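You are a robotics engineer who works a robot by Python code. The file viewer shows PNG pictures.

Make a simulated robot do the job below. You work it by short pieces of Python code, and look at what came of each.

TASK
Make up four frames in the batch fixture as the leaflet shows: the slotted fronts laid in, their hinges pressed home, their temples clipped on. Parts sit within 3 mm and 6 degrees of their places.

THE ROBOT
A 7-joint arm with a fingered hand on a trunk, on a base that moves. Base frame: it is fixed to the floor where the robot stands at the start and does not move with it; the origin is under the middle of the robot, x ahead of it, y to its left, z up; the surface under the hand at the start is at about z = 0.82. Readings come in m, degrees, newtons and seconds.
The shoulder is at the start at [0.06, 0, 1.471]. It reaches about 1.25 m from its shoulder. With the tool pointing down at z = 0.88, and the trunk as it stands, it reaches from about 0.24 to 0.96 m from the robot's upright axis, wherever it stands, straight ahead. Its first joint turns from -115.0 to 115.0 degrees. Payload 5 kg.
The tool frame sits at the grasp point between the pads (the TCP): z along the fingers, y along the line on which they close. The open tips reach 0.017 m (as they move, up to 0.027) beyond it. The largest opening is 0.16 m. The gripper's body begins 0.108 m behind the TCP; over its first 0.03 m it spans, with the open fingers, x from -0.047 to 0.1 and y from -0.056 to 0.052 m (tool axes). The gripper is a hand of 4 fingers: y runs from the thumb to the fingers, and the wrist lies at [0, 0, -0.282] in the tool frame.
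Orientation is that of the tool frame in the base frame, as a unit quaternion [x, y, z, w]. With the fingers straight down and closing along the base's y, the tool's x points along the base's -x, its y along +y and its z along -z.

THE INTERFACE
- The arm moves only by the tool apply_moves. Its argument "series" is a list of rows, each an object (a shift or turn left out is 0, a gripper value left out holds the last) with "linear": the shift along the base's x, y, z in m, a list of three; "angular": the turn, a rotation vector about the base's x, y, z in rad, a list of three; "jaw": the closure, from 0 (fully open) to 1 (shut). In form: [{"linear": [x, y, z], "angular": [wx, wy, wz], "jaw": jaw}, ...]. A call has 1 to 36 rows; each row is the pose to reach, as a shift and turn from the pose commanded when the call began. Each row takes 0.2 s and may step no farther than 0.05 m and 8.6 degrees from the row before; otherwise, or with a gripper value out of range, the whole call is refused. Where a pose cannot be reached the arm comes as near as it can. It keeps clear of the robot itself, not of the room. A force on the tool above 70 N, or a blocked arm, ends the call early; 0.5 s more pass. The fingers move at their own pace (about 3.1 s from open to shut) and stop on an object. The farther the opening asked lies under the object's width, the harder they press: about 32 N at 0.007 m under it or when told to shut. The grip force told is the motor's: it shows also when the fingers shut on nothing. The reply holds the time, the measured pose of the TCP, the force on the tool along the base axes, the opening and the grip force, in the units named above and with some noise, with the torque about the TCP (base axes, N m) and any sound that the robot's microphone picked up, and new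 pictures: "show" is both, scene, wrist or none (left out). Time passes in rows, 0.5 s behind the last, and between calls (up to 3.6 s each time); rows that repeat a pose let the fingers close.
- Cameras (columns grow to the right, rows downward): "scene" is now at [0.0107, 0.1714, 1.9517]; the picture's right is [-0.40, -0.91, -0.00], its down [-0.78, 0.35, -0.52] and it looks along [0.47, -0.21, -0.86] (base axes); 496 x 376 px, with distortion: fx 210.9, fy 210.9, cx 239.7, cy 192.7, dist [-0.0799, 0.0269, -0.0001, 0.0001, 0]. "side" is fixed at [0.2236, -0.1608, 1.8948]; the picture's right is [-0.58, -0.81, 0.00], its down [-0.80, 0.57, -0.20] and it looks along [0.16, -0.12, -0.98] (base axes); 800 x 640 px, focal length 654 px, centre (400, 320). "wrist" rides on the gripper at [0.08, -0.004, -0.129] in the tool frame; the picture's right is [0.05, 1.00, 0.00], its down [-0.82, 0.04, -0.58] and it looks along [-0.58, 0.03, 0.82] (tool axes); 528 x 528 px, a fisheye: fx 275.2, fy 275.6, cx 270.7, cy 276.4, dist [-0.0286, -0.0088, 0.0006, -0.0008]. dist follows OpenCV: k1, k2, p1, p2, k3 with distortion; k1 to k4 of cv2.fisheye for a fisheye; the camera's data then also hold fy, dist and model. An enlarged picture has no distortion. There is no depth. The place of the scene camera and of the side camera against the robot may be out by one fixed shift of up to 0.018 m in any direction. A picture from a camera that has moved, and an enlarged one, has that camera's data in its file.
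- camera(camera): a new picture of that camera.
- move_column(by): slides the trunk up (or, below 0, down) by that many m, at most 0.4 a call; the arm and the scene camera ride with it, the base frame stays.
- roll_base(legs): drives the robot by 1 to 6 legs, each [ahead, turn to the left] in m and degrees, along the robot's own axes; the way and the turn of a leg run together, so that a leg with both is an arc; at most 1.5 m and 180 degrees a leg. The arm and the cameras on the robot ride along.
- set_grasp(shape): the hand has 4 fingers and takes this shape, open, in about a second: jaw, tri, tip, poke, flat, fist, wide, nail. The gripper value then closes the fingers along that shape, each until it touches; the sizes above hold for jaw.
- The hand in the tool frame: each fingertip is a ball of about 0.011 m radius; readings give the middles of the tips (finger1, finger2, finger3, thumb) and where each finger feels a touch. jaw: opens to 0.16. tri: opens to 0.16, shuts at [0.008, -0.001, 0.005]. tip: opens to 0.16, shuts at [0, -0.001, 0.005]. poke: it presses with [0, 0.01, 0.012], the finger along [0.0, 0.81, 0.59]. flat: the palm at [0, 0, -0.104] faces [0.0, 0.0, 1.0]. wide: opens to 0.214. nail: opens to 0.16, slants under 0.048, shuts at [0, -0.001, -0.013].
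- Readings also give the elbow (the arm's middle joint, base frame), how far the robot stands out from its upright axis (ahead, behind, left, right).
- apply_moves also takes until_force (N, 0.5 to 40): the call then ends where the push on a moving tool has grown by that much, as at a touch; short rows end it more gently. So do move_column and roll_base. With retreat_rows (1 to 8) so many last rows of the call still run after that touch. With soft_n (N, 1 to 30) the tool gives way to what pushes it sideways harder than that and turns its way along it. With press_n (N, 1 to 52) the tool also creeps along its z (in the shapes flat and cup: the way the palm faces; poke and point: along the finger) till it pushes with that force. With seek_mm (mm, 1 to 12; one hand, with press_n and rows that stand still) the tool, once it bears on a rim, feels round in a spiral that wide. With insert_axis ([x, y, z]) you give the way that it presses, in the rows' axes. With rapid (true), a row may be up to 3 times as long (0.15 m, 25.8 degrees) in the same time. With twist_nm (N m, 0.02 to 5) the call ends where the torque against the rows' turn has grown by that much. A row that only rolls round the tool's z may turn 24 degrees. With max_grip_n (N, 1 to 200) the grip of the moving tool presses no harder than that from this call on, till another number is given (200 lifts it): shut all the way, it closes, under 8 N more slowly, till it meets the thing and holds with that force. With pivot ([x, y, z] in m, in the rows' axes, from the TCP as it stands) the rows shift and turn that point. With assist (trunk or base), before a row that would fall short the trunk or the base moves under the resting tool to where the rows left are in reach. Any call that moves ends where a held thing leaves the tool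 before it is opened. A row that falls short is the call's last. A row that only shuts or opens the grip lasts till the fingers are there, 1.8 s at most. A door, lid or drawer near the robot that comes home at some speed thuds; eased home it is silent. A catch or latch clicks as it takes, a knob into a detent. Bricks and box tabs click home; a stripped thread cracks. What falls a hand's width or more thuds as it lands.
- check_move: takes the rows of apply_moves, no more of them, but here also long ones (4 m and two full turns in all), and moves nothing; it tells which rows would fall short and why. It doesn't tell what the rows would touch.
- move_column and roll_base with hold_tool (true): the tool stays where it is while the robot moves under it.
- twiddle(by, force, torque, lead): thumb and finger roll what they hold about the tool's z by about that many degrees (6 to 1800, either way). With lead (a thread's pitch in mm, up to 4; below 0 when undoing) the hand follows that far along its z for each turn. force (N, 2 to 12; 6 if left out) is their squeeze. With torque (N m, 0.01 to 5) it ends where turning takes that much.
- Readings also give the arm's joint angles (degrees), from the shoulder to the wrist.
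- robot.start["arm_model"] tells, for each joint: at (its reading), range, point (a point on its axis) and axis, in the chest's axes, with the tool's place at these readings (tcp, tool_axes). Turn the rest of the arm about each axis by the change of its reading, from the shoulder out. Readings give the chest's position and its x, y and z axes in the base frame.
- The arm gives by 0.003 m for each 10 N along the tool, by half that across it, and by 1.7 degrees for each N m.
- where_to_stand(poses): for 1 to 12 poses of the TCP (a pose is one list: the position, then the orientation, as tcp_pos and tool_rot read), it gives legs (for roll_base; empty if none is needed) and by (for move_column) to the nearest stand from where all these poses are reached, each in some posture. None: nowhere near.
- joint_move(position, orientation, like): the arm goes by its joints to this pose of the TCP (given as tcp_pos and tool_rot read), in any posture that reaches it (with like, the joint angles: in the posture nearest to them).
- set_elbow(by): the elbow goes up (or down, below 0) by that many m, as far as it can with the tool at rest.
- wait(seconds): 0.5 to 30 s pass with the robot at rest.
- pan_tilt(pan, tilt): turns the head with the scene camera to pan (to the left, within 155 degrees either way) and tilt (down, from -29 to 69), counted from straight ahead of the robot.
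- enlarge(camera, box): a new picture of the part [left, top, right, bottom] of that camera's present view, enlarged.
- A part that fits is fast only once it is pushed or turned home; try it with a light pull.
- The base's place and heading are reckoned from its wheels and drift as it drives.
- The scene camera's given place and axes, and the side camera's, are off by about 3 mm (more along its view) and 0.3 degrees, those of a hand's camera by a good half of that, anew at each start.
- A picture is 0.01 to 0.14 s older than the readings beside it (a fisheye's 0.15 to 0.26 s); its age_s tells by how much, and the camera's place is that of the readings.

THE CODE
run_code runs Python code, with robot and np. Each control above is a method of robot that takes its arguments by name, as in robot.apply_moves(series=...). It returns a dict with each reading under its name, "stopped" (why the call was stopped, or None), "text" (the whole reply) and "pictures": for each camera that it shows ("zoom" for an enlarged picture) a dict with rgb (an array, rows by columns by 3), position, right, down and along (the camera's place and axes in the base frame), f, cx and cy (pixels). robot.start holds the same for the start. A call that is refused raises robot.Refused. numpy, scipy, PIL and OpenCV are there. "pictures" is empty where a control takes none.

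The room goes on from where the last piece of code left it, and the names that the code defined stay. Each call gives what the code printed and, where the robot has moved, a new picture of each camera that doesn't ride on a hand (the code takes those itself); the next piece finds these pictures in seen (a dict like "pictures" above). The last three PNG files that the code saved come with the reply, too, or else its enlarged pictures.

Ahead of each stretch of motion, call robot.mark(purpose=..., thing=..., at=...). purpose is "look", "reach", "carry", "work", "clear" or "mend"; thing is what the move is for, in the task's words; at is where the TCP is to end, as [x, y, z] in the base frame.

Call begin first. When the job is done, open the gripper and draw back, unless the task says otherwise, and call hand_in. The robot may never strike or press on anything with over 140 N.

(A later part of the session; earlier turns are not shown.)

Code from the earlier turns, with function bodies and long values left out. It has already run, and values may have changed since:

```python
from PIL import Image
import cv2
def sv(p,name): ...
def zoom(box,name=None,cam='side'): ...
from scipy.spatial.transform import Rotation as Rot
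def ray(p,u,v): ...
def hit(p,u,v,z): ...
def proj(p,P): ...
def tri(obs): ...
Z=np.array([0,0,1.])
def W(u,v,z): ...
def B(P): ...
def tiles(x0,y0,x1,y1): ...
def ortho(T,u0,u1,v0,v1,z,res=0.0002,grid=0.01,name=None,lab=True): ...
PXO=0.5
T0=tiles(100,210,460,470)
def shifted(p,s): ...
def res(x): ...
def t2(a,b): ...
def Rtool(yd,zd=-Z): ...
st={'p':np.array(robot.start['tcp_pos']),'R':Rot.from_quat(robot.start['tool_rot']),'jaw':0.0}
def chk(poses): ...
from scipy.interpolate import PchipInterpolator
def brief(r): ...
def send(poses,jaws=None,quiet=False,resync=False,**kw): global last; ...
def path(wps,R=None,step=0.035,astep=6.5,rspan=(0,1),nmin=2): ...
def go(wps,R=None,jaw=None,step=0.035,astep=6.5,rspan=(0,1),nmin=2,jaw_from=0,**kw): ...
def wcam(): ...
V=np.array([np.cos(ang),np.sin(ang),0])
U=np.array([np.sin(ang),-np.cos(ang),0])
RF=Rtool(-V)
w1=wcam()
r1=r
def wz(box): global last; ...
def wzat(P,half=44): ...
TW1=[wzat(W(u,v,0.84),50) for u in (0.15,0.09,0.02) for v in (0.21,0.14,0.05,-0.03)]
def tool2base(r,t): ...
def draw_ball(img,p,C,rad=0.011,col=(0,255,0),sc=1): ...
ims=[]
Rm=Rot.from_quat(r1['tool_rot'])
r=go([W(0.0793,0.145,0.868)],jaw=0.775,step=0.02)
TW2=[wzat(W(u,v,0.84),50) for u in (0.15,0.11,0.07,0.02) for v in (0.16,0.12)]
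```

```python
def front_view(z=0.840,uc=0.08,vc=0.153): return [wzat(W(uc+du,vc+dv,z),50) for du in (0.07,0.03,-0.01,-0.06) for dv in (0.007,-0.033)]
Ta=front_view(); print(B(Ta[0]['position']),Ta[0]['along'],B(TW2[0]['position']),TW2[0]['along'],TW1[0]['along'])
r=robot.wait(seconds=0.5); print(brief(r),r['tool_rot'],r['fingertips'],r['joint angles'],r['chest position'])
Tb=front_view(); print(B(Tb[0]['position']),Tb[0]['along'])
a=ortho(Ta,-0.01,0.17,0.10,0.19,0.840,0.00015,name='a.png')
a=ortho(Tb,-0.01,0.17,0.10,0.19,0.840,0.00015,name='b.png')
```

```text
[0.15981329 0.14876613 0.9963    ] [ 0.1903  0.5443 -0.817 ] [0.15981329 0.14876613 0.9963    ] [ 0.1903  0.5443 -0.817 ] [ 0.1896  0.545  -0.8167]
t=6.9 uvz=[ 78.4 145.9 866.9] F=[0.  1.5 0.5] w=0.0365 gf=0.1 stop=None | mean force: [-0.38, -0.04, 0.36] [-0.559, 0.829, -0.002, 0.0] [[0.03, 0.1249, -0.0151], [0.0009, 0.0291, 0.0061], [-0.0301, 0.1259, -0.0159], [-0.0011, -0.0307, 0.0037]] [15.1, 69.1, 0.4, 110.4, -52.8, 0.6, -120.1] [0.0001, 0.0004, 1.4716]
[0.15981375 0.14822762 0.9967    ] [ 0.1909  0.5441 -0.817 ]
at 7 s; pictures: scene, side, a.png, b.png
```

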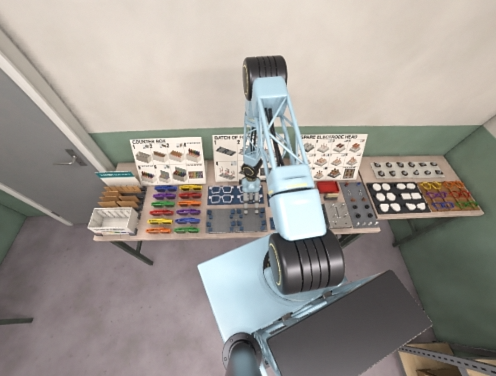

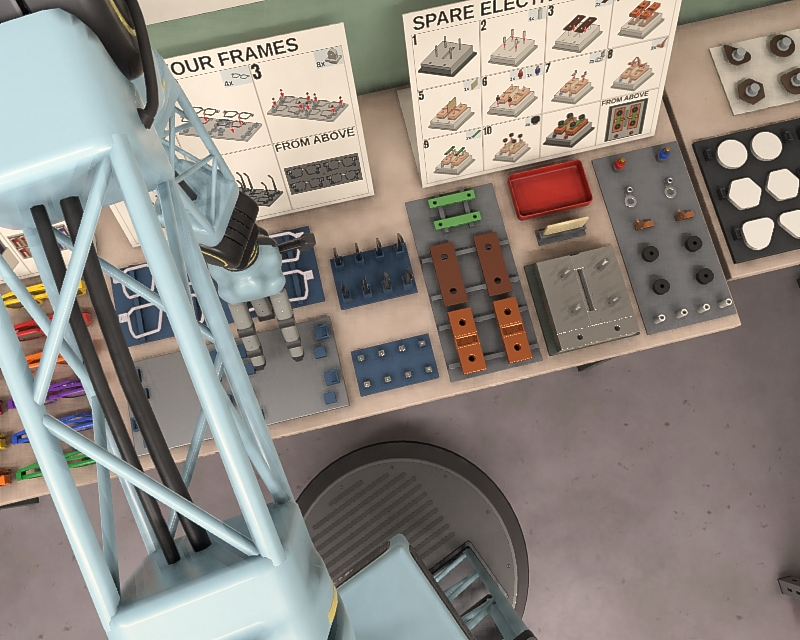

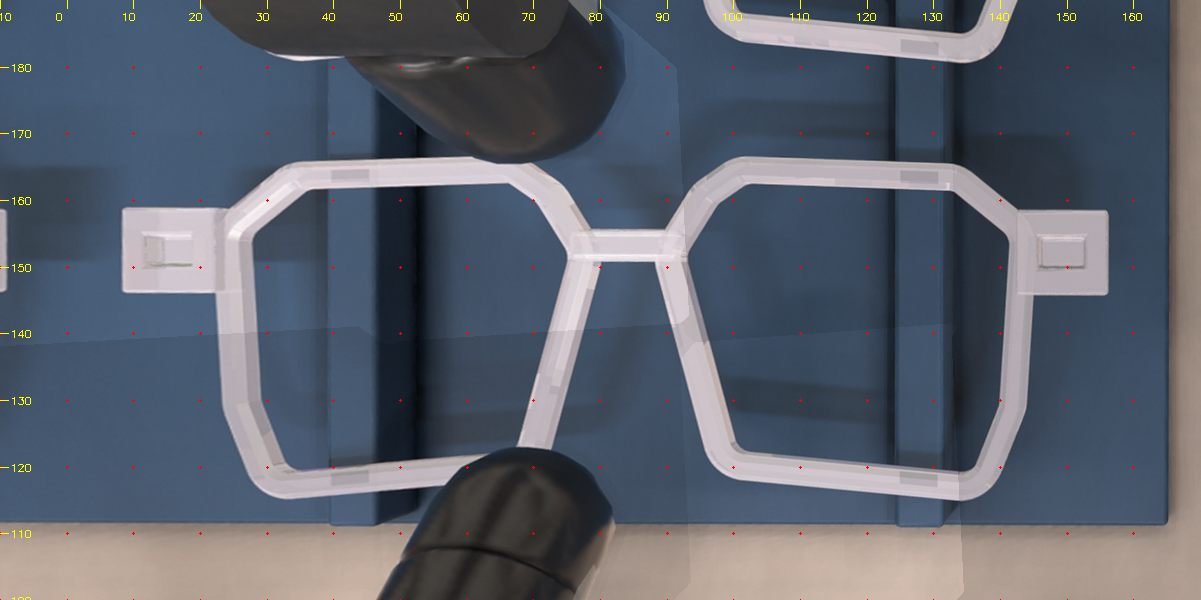

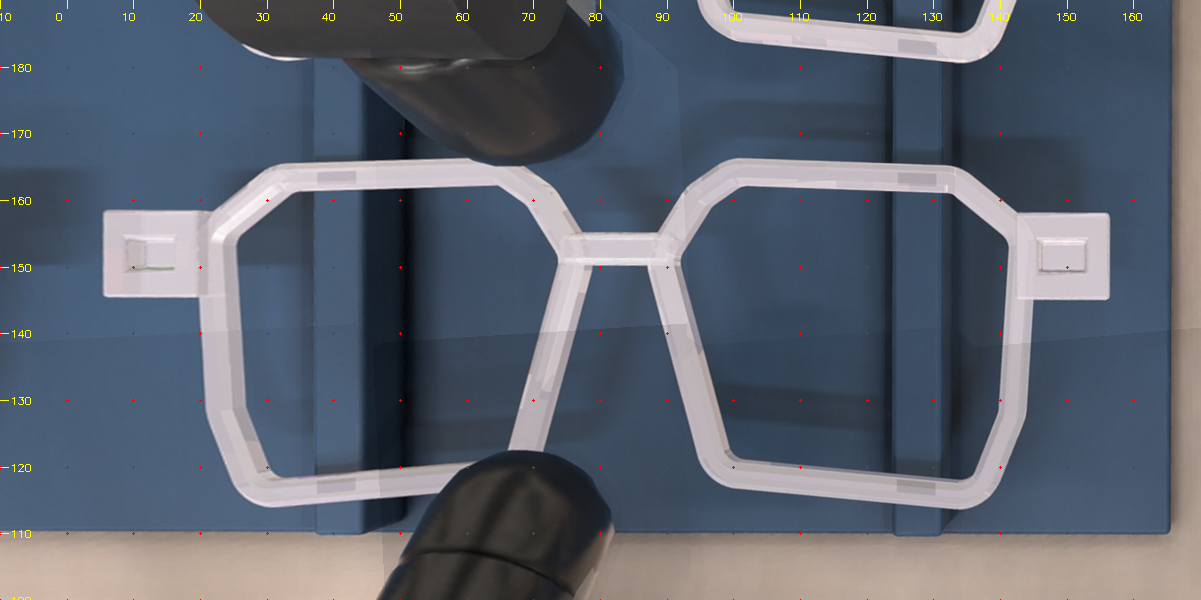

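```python
def off(): return st['p']-np.array(last_move['tcp_pos'])
last_move=r
_send=send
def send(poses,jaws=None,hold=0,**kw):
    global last_move
    poses=list(poses)+[poses[-1]]*hold
    if jaws is not None: jaws=list(jaws)+[None]*hold
    r=_send(poses,jaws,**kw); last_move=r; return r
def grip(j,n=1,**kw): return send([(st['p'],st['R'])]*n,[j]*n,**kw)
r=go([W(0.0818,0.1442,0.8446)+off()],step=0.008,until_force=4)
if not r['stopped']:
    r=grip(1.0,2,max_grip_n=8); print(r['text'])
    Tc=front_view(); a=ortho(Tc,-0.01,0.17,0.10,0.19,0.8418,0.00015,name='a.png'); sv(wz([170,130,370,330]),'b.png')
```

```text
t=8.4 uvz=[ 83.2 144.3 845.3] F=[-1.  -0.1 -0.2] w=0.0365 gf=0.0 stop=None | joints allow a turn about the tool's z of: [360.0, -160.0]
t=9.7 uvz=[ 83.5 144.9 844.8] F=[ 0.6  0.3 -0.2] w=0.0177 gf=7.7 stop=None | mean force: [0.23, -0.06, 0.1] | touch: [-, [-0.0002, 0.0138, 0.0072], -, [0.0001, -0.0142, 0.0067]] | joints allow a turn about the tool's z of: [360.0, -160.0]
clock: 9.7
tcp_pos: [0.5704, -0.1391, 0.8448]
tool_rot: [-0.559, 0.829, -0.002, -0.001]
ft_force: [0.0, -0.7, -0.2]
mean force: [0.23, -0.06, 0.1]
moment: [-0.02, -0.01, -0.01]
gripper_width: 0.0177
gripper_force: 7.7
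shape: tip
fingertips: [[0.0305, 0.1232, -0.0128], [-0.0001, 0.0186, 0.0062], [-0.0297, 0.1229, -0.0133], [-0.0003, -0.0228, 0.005]]
touch: [-, [-0.0002, 0.0138, 0.0072], -, [0.0001, -0.0142, 0.0067]]
joint angles: [14.4, 71.6, -0.8, 108.8, -52.9, -0.9, -119.7]
elbow: [0.5327, -0.118, 1.5873]
joints allow a turn about the tool's z of: [360.0, -160.0]
trunk travel left (down, up): [-0.826, 0.164]
robot x, y, heading: [-0.0003, 0.001, -0.0]
stands out: [0.647, 0.31, 0.35, 0.35]
chest position: [0.0002, 0.0004, 1.4716]
chest axes: [[1.0, 0.0, -0.0001], [0.0, 1.0, 0.0], [0.0001, 0.0, 1.0]]
head pan, tilt: [-23.9, 58.9]
at 10 s; pictures: scene, side, a.png, b.png
```

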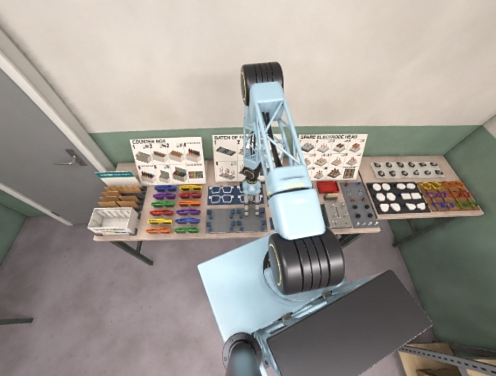

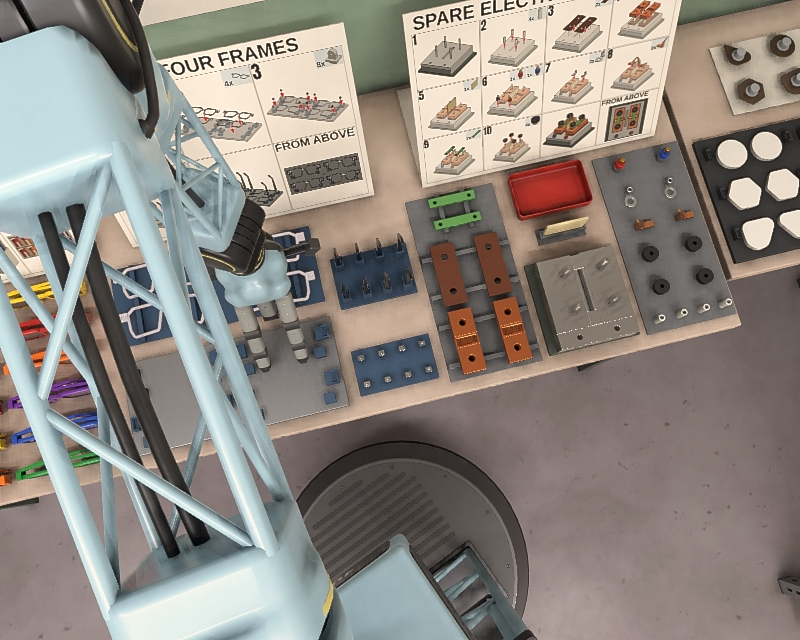

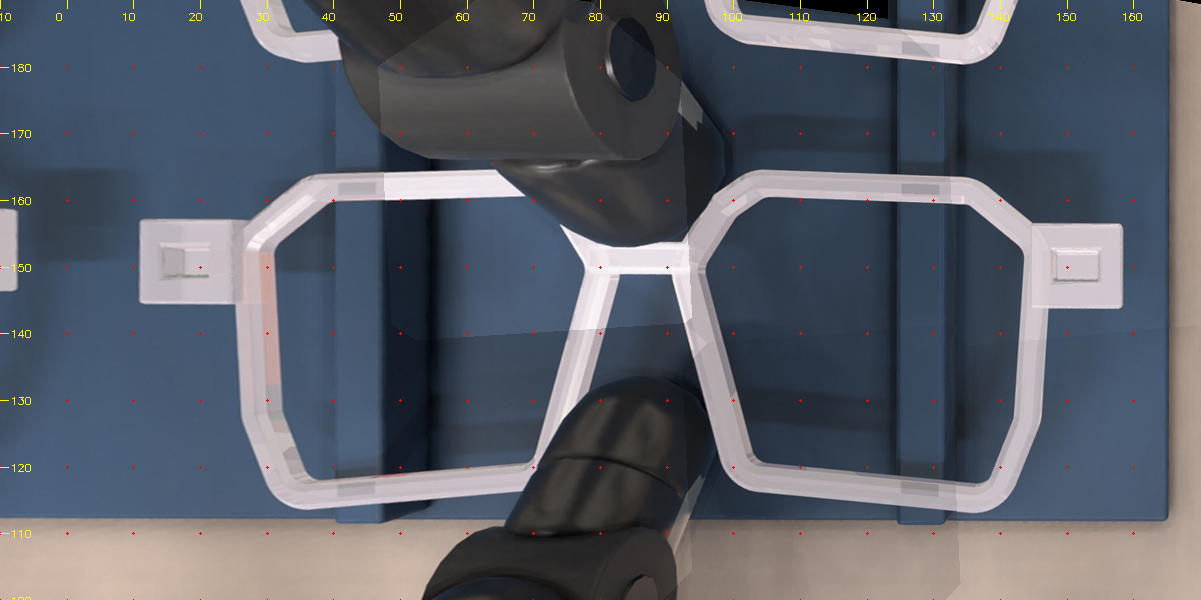

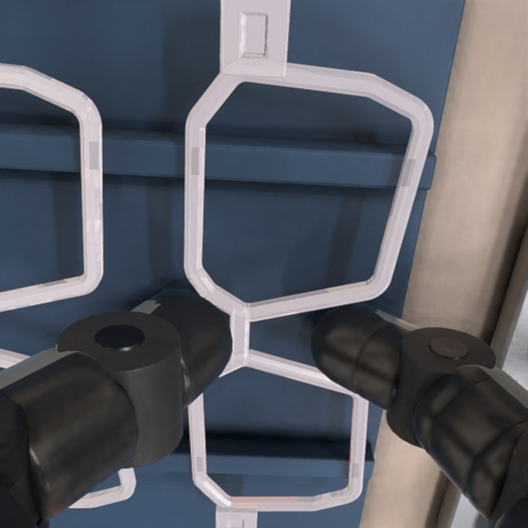

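```python
def path(wps,R=None,step=0.035,astep=6.5,rspan=(0,1),nmin=2):
    P=np.array([st['p']]+[np.array(w) for w in wps]); R=R or st['R']
    d=np.r_[0,np.cumsum(np.maximum(np.linalg.norm(np.diff(P,axis=0),axis=1),1e-6))]
    f=PchipInterpolator(d,np.array([B(p) for p in P])); rv=(R*st['R'].inv()).as_rotvec()
    for n in range(nmin,34):
        t=np.arange(0,n+1)/n; s=0.5*(3*t**2-2*t**3)+0.5*(10*t**3-15*t**4+6*t**5)
        Q=np.array([W(*q) for q in f(s*d[-1])]); a=np.clip((s-rspan[0])/(rspan[1]-rspan[0]),0,1)
        if np.linalg.norm(np.diff(Q,axis=0),axis=1).max()<=step and np.degrees(np.diff(a).max()*np.linalg.norm(rv))<=astep: break
    return [(Q[i],Rot.from_rotvec(rv*a[i])*st['R']) for i in range(1,n+1)]
SH=np.array([0.005,-0.002,-0.013])-0.0038*U-0.0025*V
ps=[shifted(p,SH) for p in T0]
ortho(ps,-0.01,0.17,0.01,0.19,0.8402,0.00015,name='c.png')
robot.mark(purpose='carry',thing='front',at=list(W(0.0822,0.047,0.849)))
c=B(st['p'])
r=go([W(c[0],c[1],0.862),W(c[0],c[1]-0.03,0.872),W(0.0822,0.065,0.870),W(0.0822,0.047,0.858)],step=0.025,hold=2)
print(r['tool_rot'],r['fingertips'])
Td=front_view(0.845,0.082,0.053); zt=r['tcp_pos'][2]-0.0046
ortho(Td,-0.01,0.17,0.0,0.08,zt,0.00015,name='a.png');ortho(Td,-0.01,0.17,0.0,0.08,0.844,0.00015,name='b.png');
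```

```text
t=12.0 uvz=[ 81.8  48.2 856.9] F=[-0.5 -0.2 -0.1] w=0.0175 gf=8.2 stop=None | mean force: [-0.39, 0.06, -0.42] | touch: [-, [-0.0005, 0.0132, 0.0065], -, [0.0002, -0.0133, 0.007]] | joints allow a turn about the tool's z of: [360.0, -100.0]
[-0.559, 0.829, -0.002, 0.0] [[0.0295, 0.0968, 0.0046], [0.0, 0.0169, 0.0058], [-0.03, 0.0973, 0.0042], [-0.0002, -0.0204, 0.0039]]
at 12 s; pictures: scene, side, c.png, a.png, b.png
```

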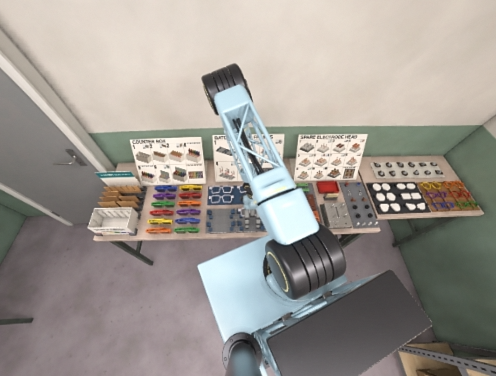

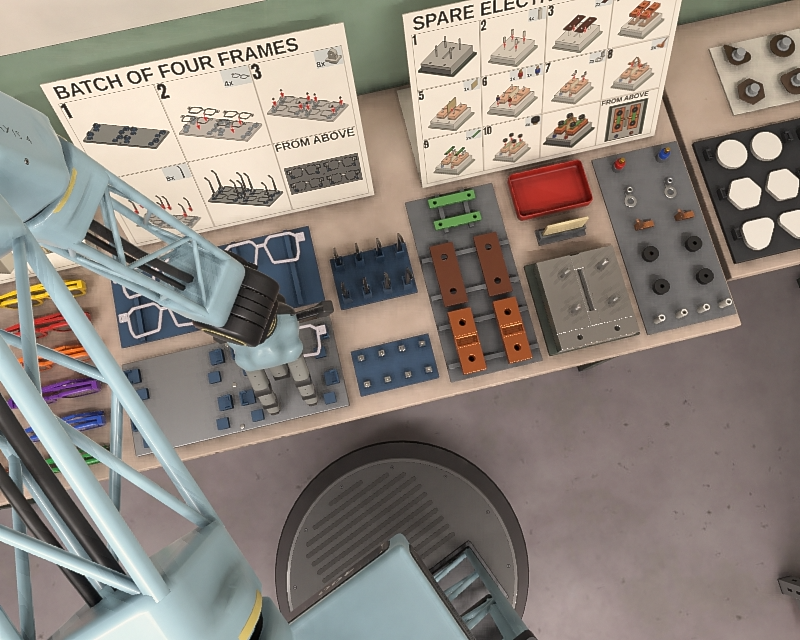

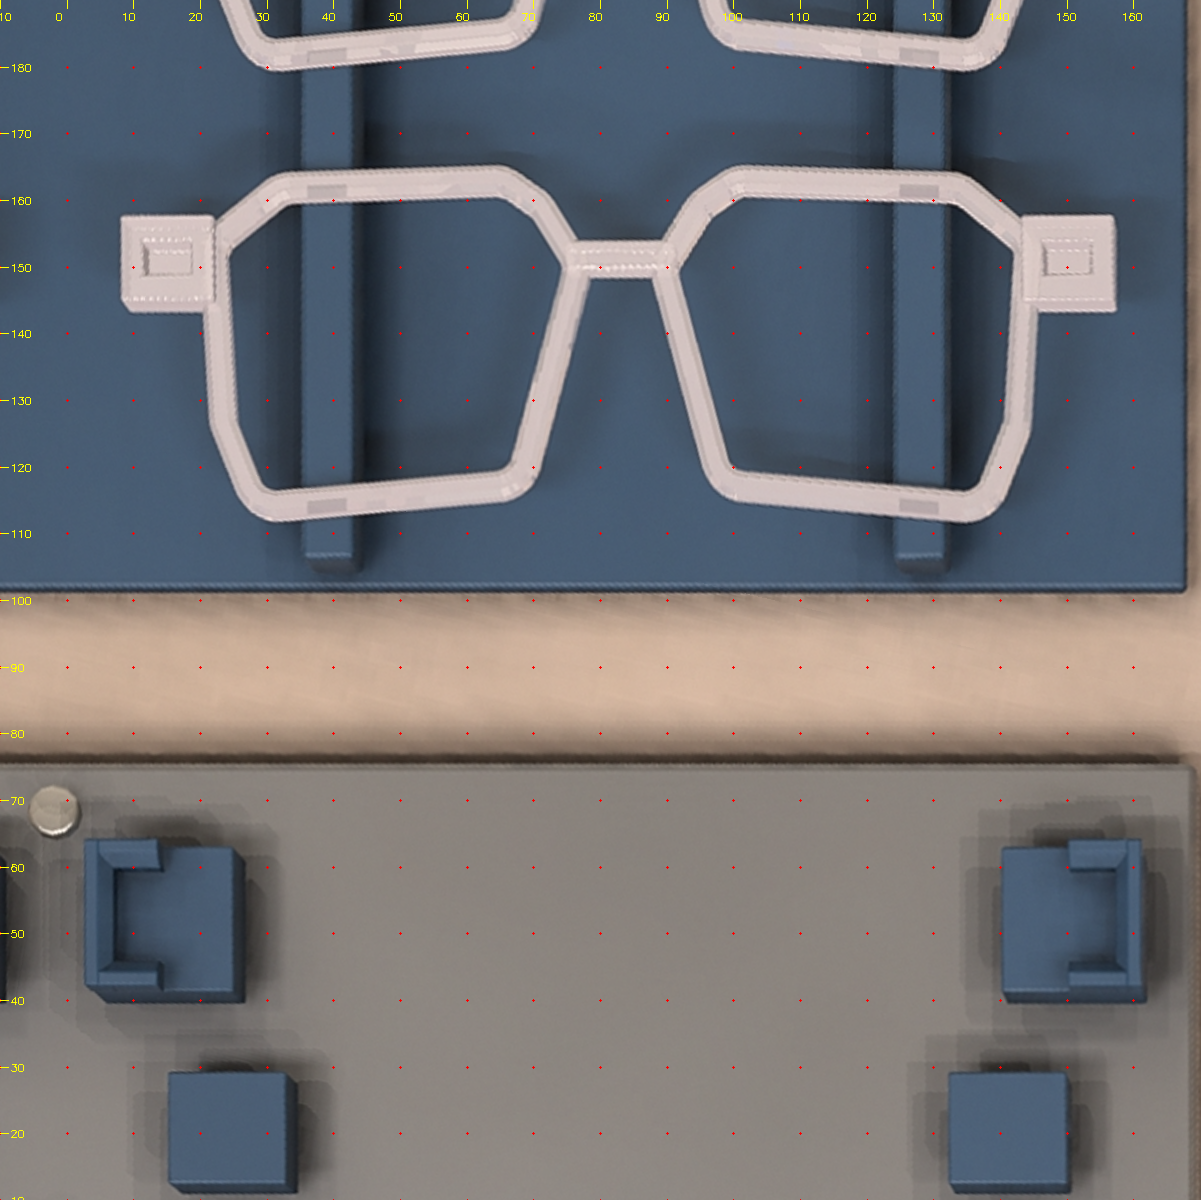

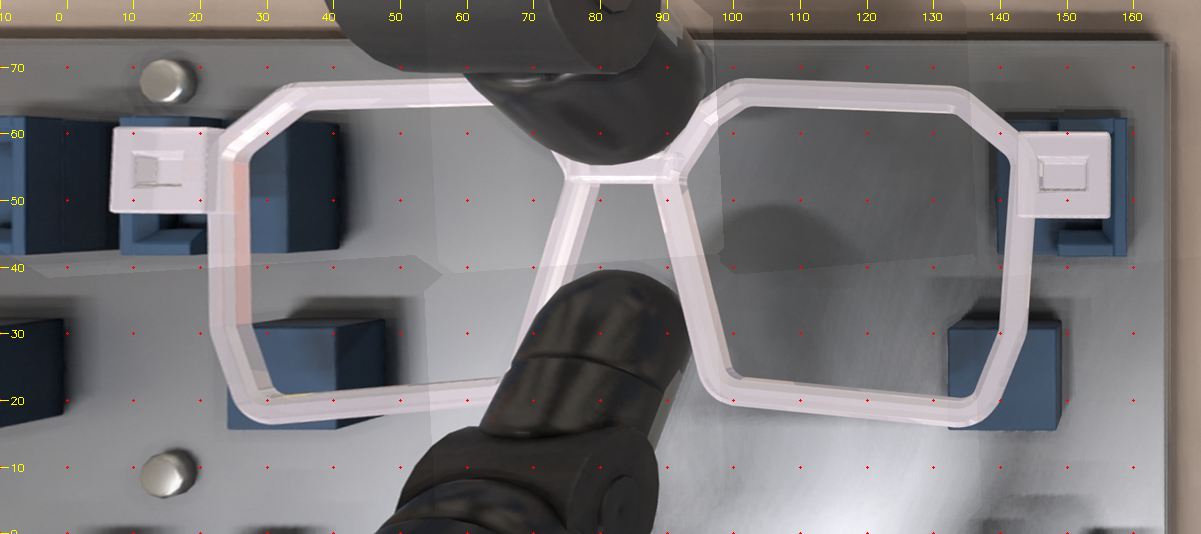

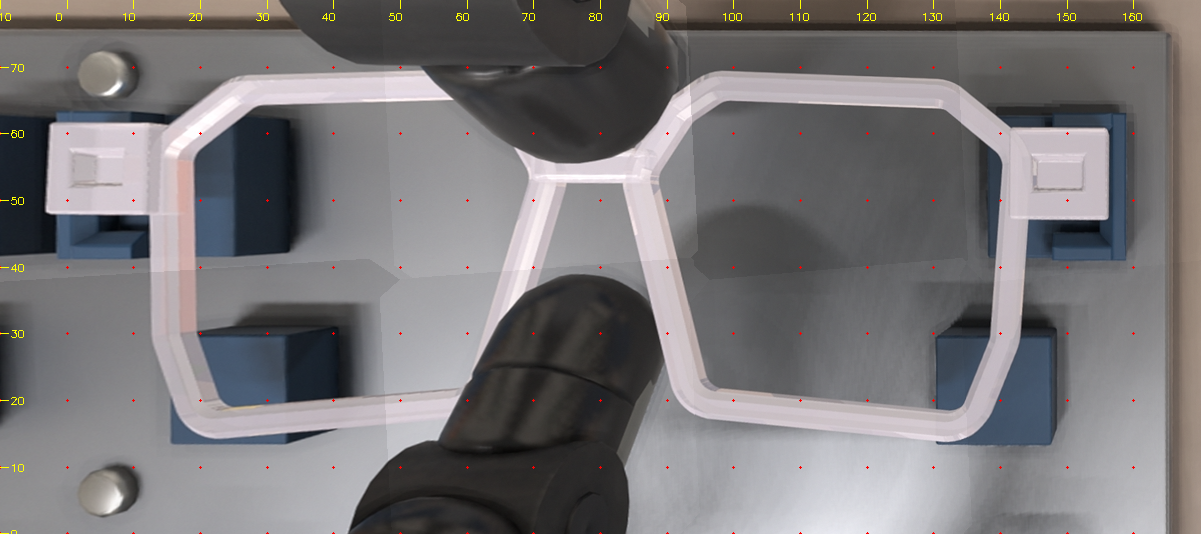

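```python
def szat(P,half=55):
    c=proj(shifted(robot.start['pictures']['side'],SH),P); x,y=int(c[0]),int(c[1])
    return shifted(zoom([x-half,int(y-half*0.8),x+half,int(y+half*0.8)]),SH)
s=szat(W(0.14,0.04,0.845))
a=ortho(s,0.10,0.18,0.0,0.08,zt+0.0007,0.0001,name='a.png'); b=ortho(s,0.10,0.18,0.0,0.08,0.8458,0.0001,name='b.png')
print(last_move['joint angles'],last_move['chest position'],last_move['robot x, y, heading'])
```

```text
[0.6, 71.7, -12.2, 121.6, -42.0, -17.2, -121.6] [0.0, 0.0005, 1.472] [-0.0003, 0.001, -0.0]
at 12 s; pictures: a.png, b.png
```

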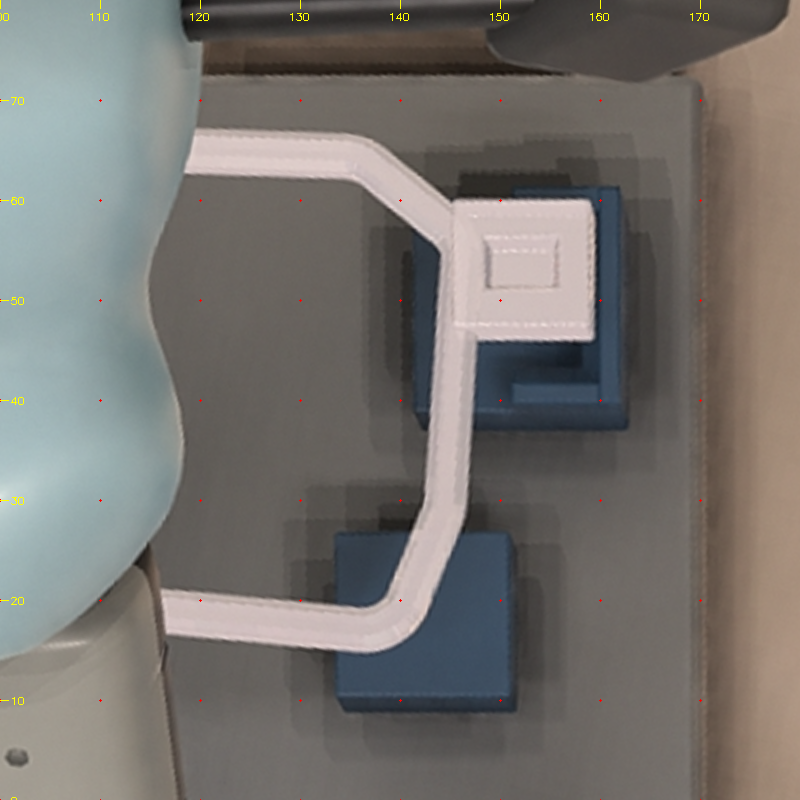

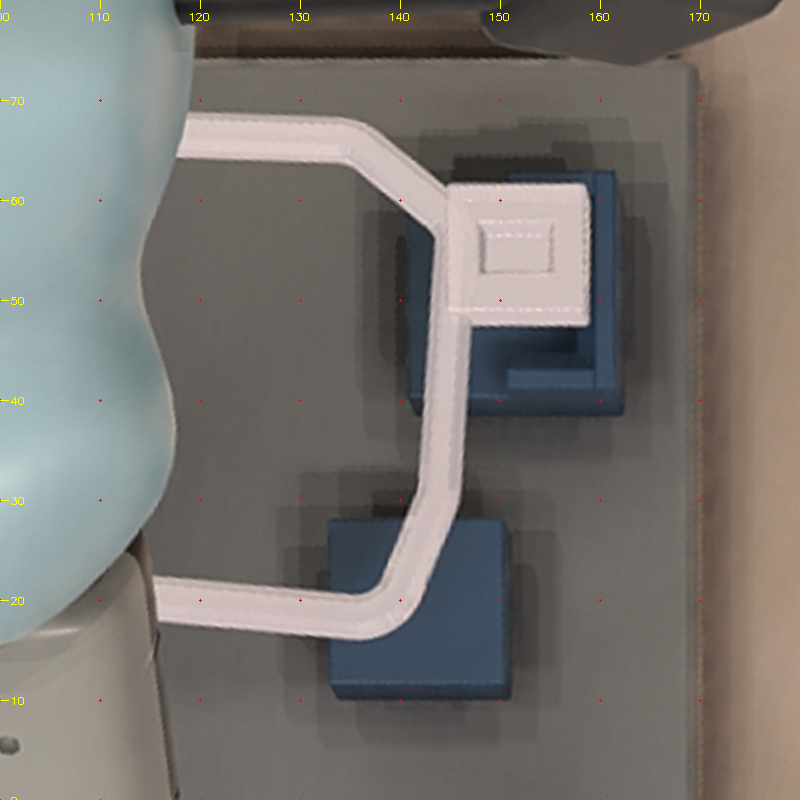

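```python
def yawR(deg,R=None): return Rot.from_rotvec([0,0,np.radians(deg)])*(R or st['R'])
def D(du=0,dv=0,dz=0): return (du*U+dv*V+dz*Z)/1000
p0=st['p']+D(-2.25,-1.95,0); R=yawR(0.2)
r=send([(p0,R)]+[(p0+D(dz=-z),R) for z in (1,3,5,7,8.5,10,11,12)],until_force=3,hold=1)
print(r['fingertips'])
Td=front_view(0.845,0.080,0.053); zt=r['tcp_pos'][2]-0.004
ortho(Td,-0.01,0.17,0.0,0.08,0.8455,0.00015,name='a.png');
```

```text
t=13.9 uvz=[ 80.1  45.2 852.4] F=[0.3 0.3 1.3] w=0.0175 gf=8.3 stop=stopped in row 7: the force on the tool changed by as much as was asked; the commanded pose now lies on the row's line, as far along as the tool got | touch: [-, [0.0005, 0.0129, 0.006], -, [0.0008, -0.0132, 0.0067]] | joints allow a turn about the tool's z of: [360.0, -100.0] | stopped in row 7: the force on the tool changed by as much as was asked; the commanded pose now lies on the row's line, as far along as the tool got
[[0.0295, 0.0968, 0.0046], [0.0, 0.0169, 0.0058], [-0.03, 0.0973, 0.0042], [-0.0002, -0.0204, 0.0039]]
at 14 s; pictures: scene, side, a.png
```

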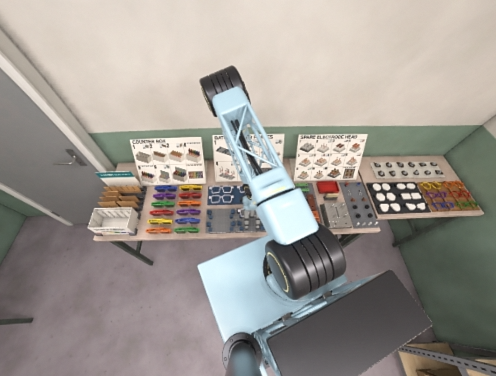

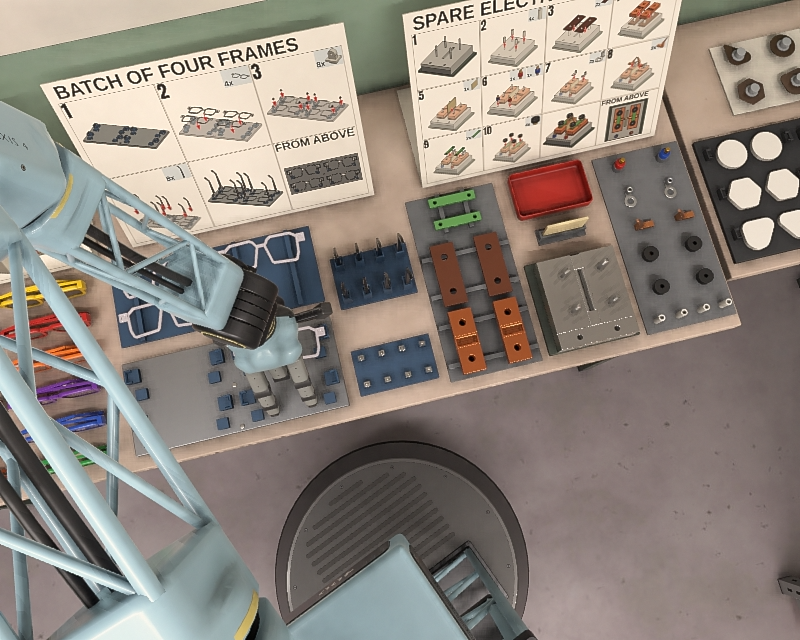

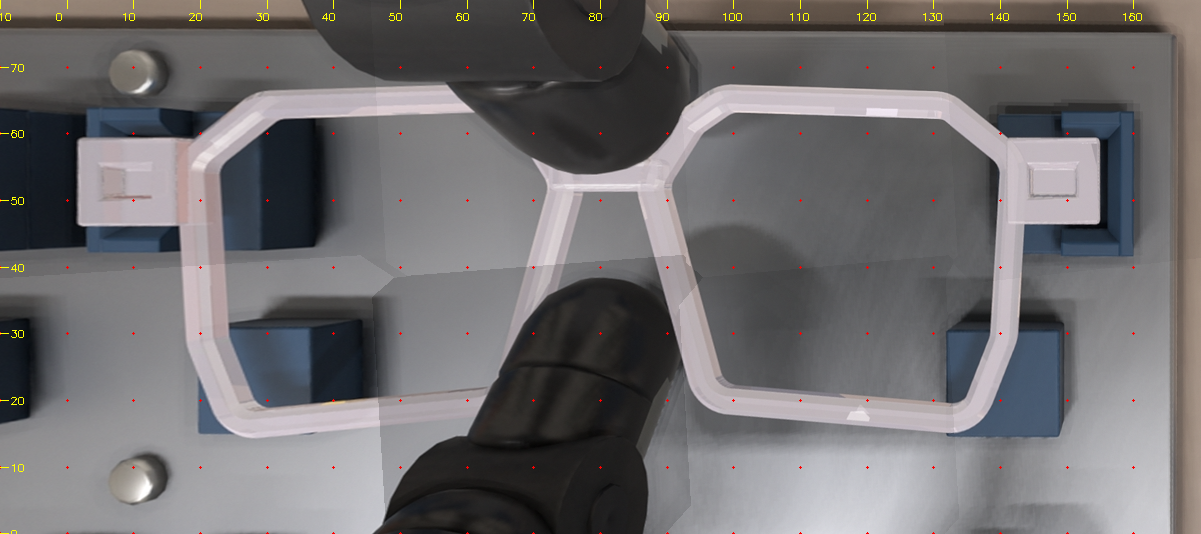

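```python
s=szat(W(0.14,0.04,0.845))
a=ortho(s,0.12,0.17,0.03,0.07,0.8445,0.00008,grid=0.005,name='a.png')
a=wzat(W(0.01,0.052,0.845),30); b=wzat(W(0.15,0.052,0.845),40)
Image.fromarray(np.hstack([a['rgb'],b['rgb']]).astype(np.uint8)).save('b.png')
c=robot.enlarge(camera='scene',box=[225,200,275,238])['pictures']['zoom']; sv(c,'c.png')
print(last_move['text'])
```

```text
clock: 13.9
tcp_pos: [0.4791, -0.0989, 0.8524]
tool_rot: [-0.563, 0.827, -0.001, 0.001]
ft_force: [0.2, -0.4, 1.3]
moment: [0.0, -0.03, 0.01]
gripper_width: 0.0175
gripper_force: 8.3
shape: tip
fingertips: [[0.0295, 0.0968, 0.0046], [0.0, 0.0169, 0.0058], [-0.03, 0.0973, 0.0042], [-0.0002, -0.0204, 0.0039]]
touch: [-, [0.0005, 0.0129, 0.006], -, [0.0008, -0.0132, 0.0067]]
joint angles: [-0.2, 72.4, -12.4, 121.3, -41.8, -17.8, -121.7]
elbow: [0.5497, -0.0077, 1.5828]
joints allow a turn about the tool's z of: [360.0, -100.0]
trunk travel left (down, up): [-0.827, 0.163]
robot x, y, heading: [-0.0003, 0.001, -0.0]
stands out: [0.624, 0.31, 0.35, 0.35]
chest position: [0.0001, 0.0005, 1.4718]
chest axes: [[1.0, 0.0, 0.0], [0.0, 1.0, 0.0], [0.0, 0.0, 1.0]]
head pan, tilt: [-23.9, 58.9]
stopped in row 7: the force on the tool changed by as much as was asked; the commanded pose now lies on the row's line, as far along as the tool got
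at 14 s; pictures: a.png, b.png, c.png
```

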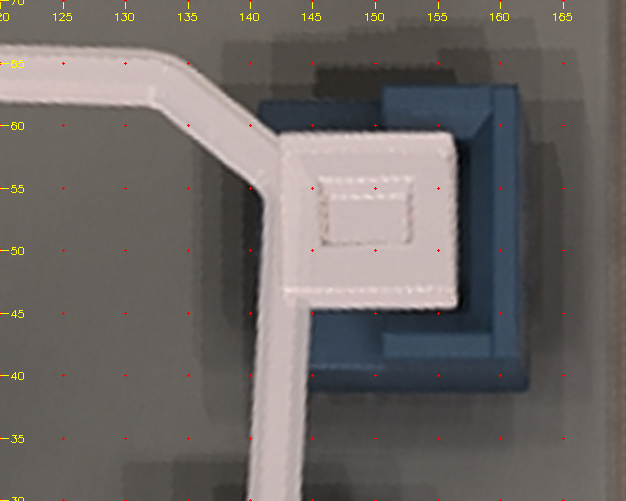

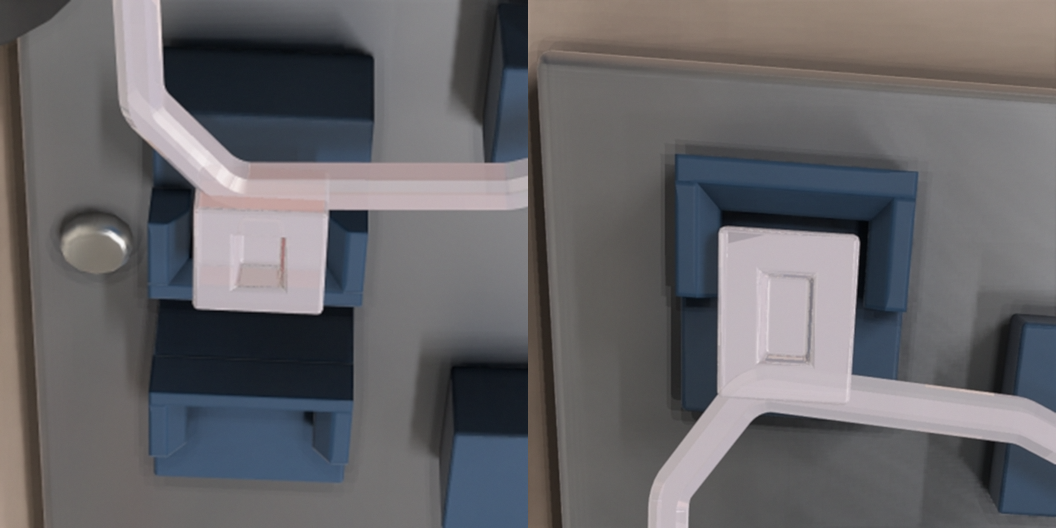

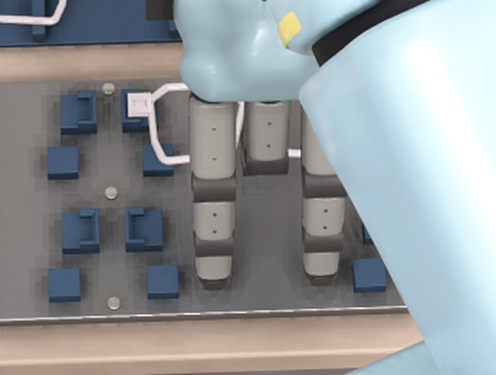

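```python
p0=st['p']+D(0.5,-0.4,0); R=st['R']
r=send([(p0,R)]+[(p0+D(dz=-z),R) for z in (1,2,3,4,5,6)],until_force=4,hold=1)
print(r['fingertips'])
Td=front_view(0.845,0.080,0.053)
ortho(Td,-0.01,0.17,0.0,0.08,0.8445,0.00015,name='a.png');
s=szat(W(0.14,0.04,0.845))
a=ortho(s,0.12,0.17,0.03,0.07,0.8445,0.00008,grid=0.005,name='b.png')
```

```text
t=15.6 uvz=[ 79.8  45.2 851.1] F=[1.3 0.3 1.8] w=0.0175 gf=8.3 stop=stopped in row 6: the force on the tool changed by as much as was asked; the commanded pose now lies on the row's line, as far along as the tool got | touch: [-, [-0.0003, 0.0135, 0.0062], -, [-0.0001, -0.0118, 0.0063]] | joints allow a turn about the tool's z of: [360.0, -100.0] | stopped in row 6: the force on the tool changed by as much as was asked; the commanded pose now lies on the row's line, as far along as the tool got
[[0.0295, 0.0968, 0.0046], [0.0, 0.0169, 0.0058], [-0.03, 0.0973, 0.0042], [-0.0002, -0.0204, 0.0039]]
at 16 s; pictures: scene, side, a.png, b.png
```

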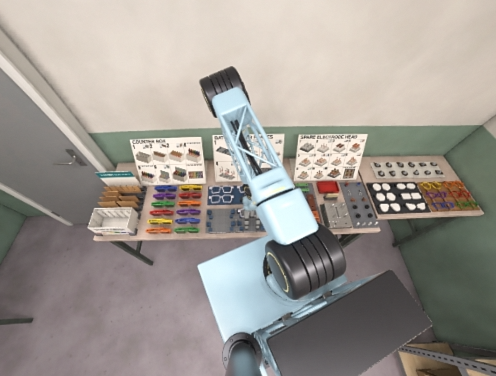

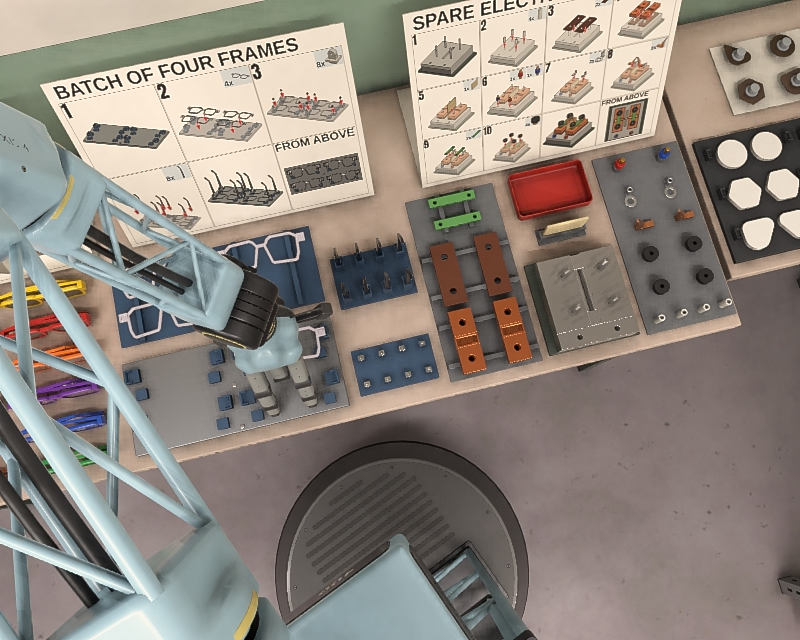

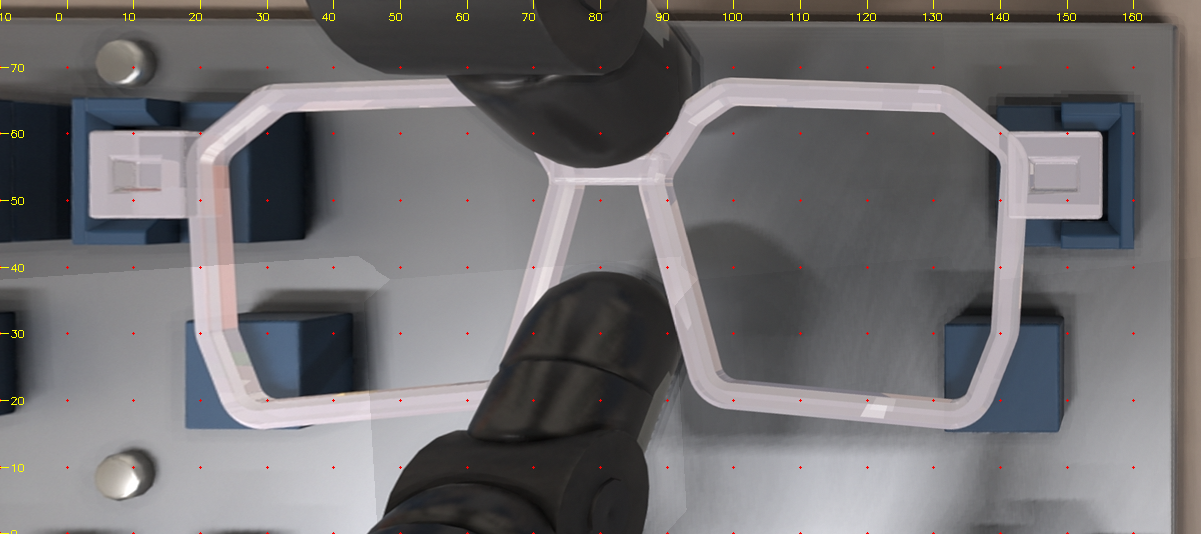

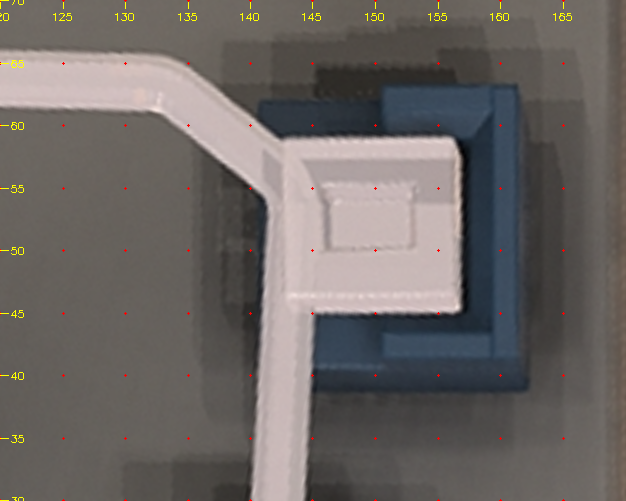

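```python
robot.mark(purpose='clear',thing='front',at=list(W(0.08,0.045,0.875)))
r=grip(0.79,1)
robot.mark(purpose='reach',thing='front',at=list(W(-0.091,0.145,0.845)))
c=B(st['p']); RF2=RF
r=go([W(c[0],c[1],0.875),W(0.04,0.07,0.895),W(-0.07,0.135,0.89),W(-0.091,0.145,0.868)],RF,jaw=0.775,jaw_from=0.3,step=0.03,hold=2)
print(r['fingertips'],r['tool_rot'])
Te=front_view(0.84,-0.091,0.153)
ortho(Te,-0.18,0.0,0.10,0.19,0.8405,0.00015,name='a.png');
ortho(ps,-0.18,0.0,0.10,0.19,0.8405,0.00015,name='b.png');
Te=[wzat(W(u,0.05,0.845),40) for u in (0.15,0.08,0.01)]
ortho(Te,-0.01,0.17,0.0,0.08,0.8455,0.00015,name='c.png');
```

```text
t=17.1 uvz=[ 80.2  44.5 849.8] F=[-0.3  0.2  0. ] w=0.0347 gf=0.1 stop=None | mean force: [0.14, -0.01, 0.92] | joints allow a turn about the tool's z of: [360.0, -100.0]
t=20.4 uvz=[-90.7 145.2 867.6] F=[-1.2  1.2 -0.3] w=0.0354 gf=0.1 stop=None | mean force: [0.21, -0.06, 0.01] | joints allow a turn about the tool's z of: [360.0, -80.0]
[[0.0301, 0.1243, -0.0153], [0.0003, 0.0293, 0.0065], [-0.03, 0.1239, -0.0142], [0.0, -0.0305, 0.004]] [-0.559, 0.829, 0.0, -0.001]
at 20 s; pictures: scene, side, a.png, b.png, c.png
```

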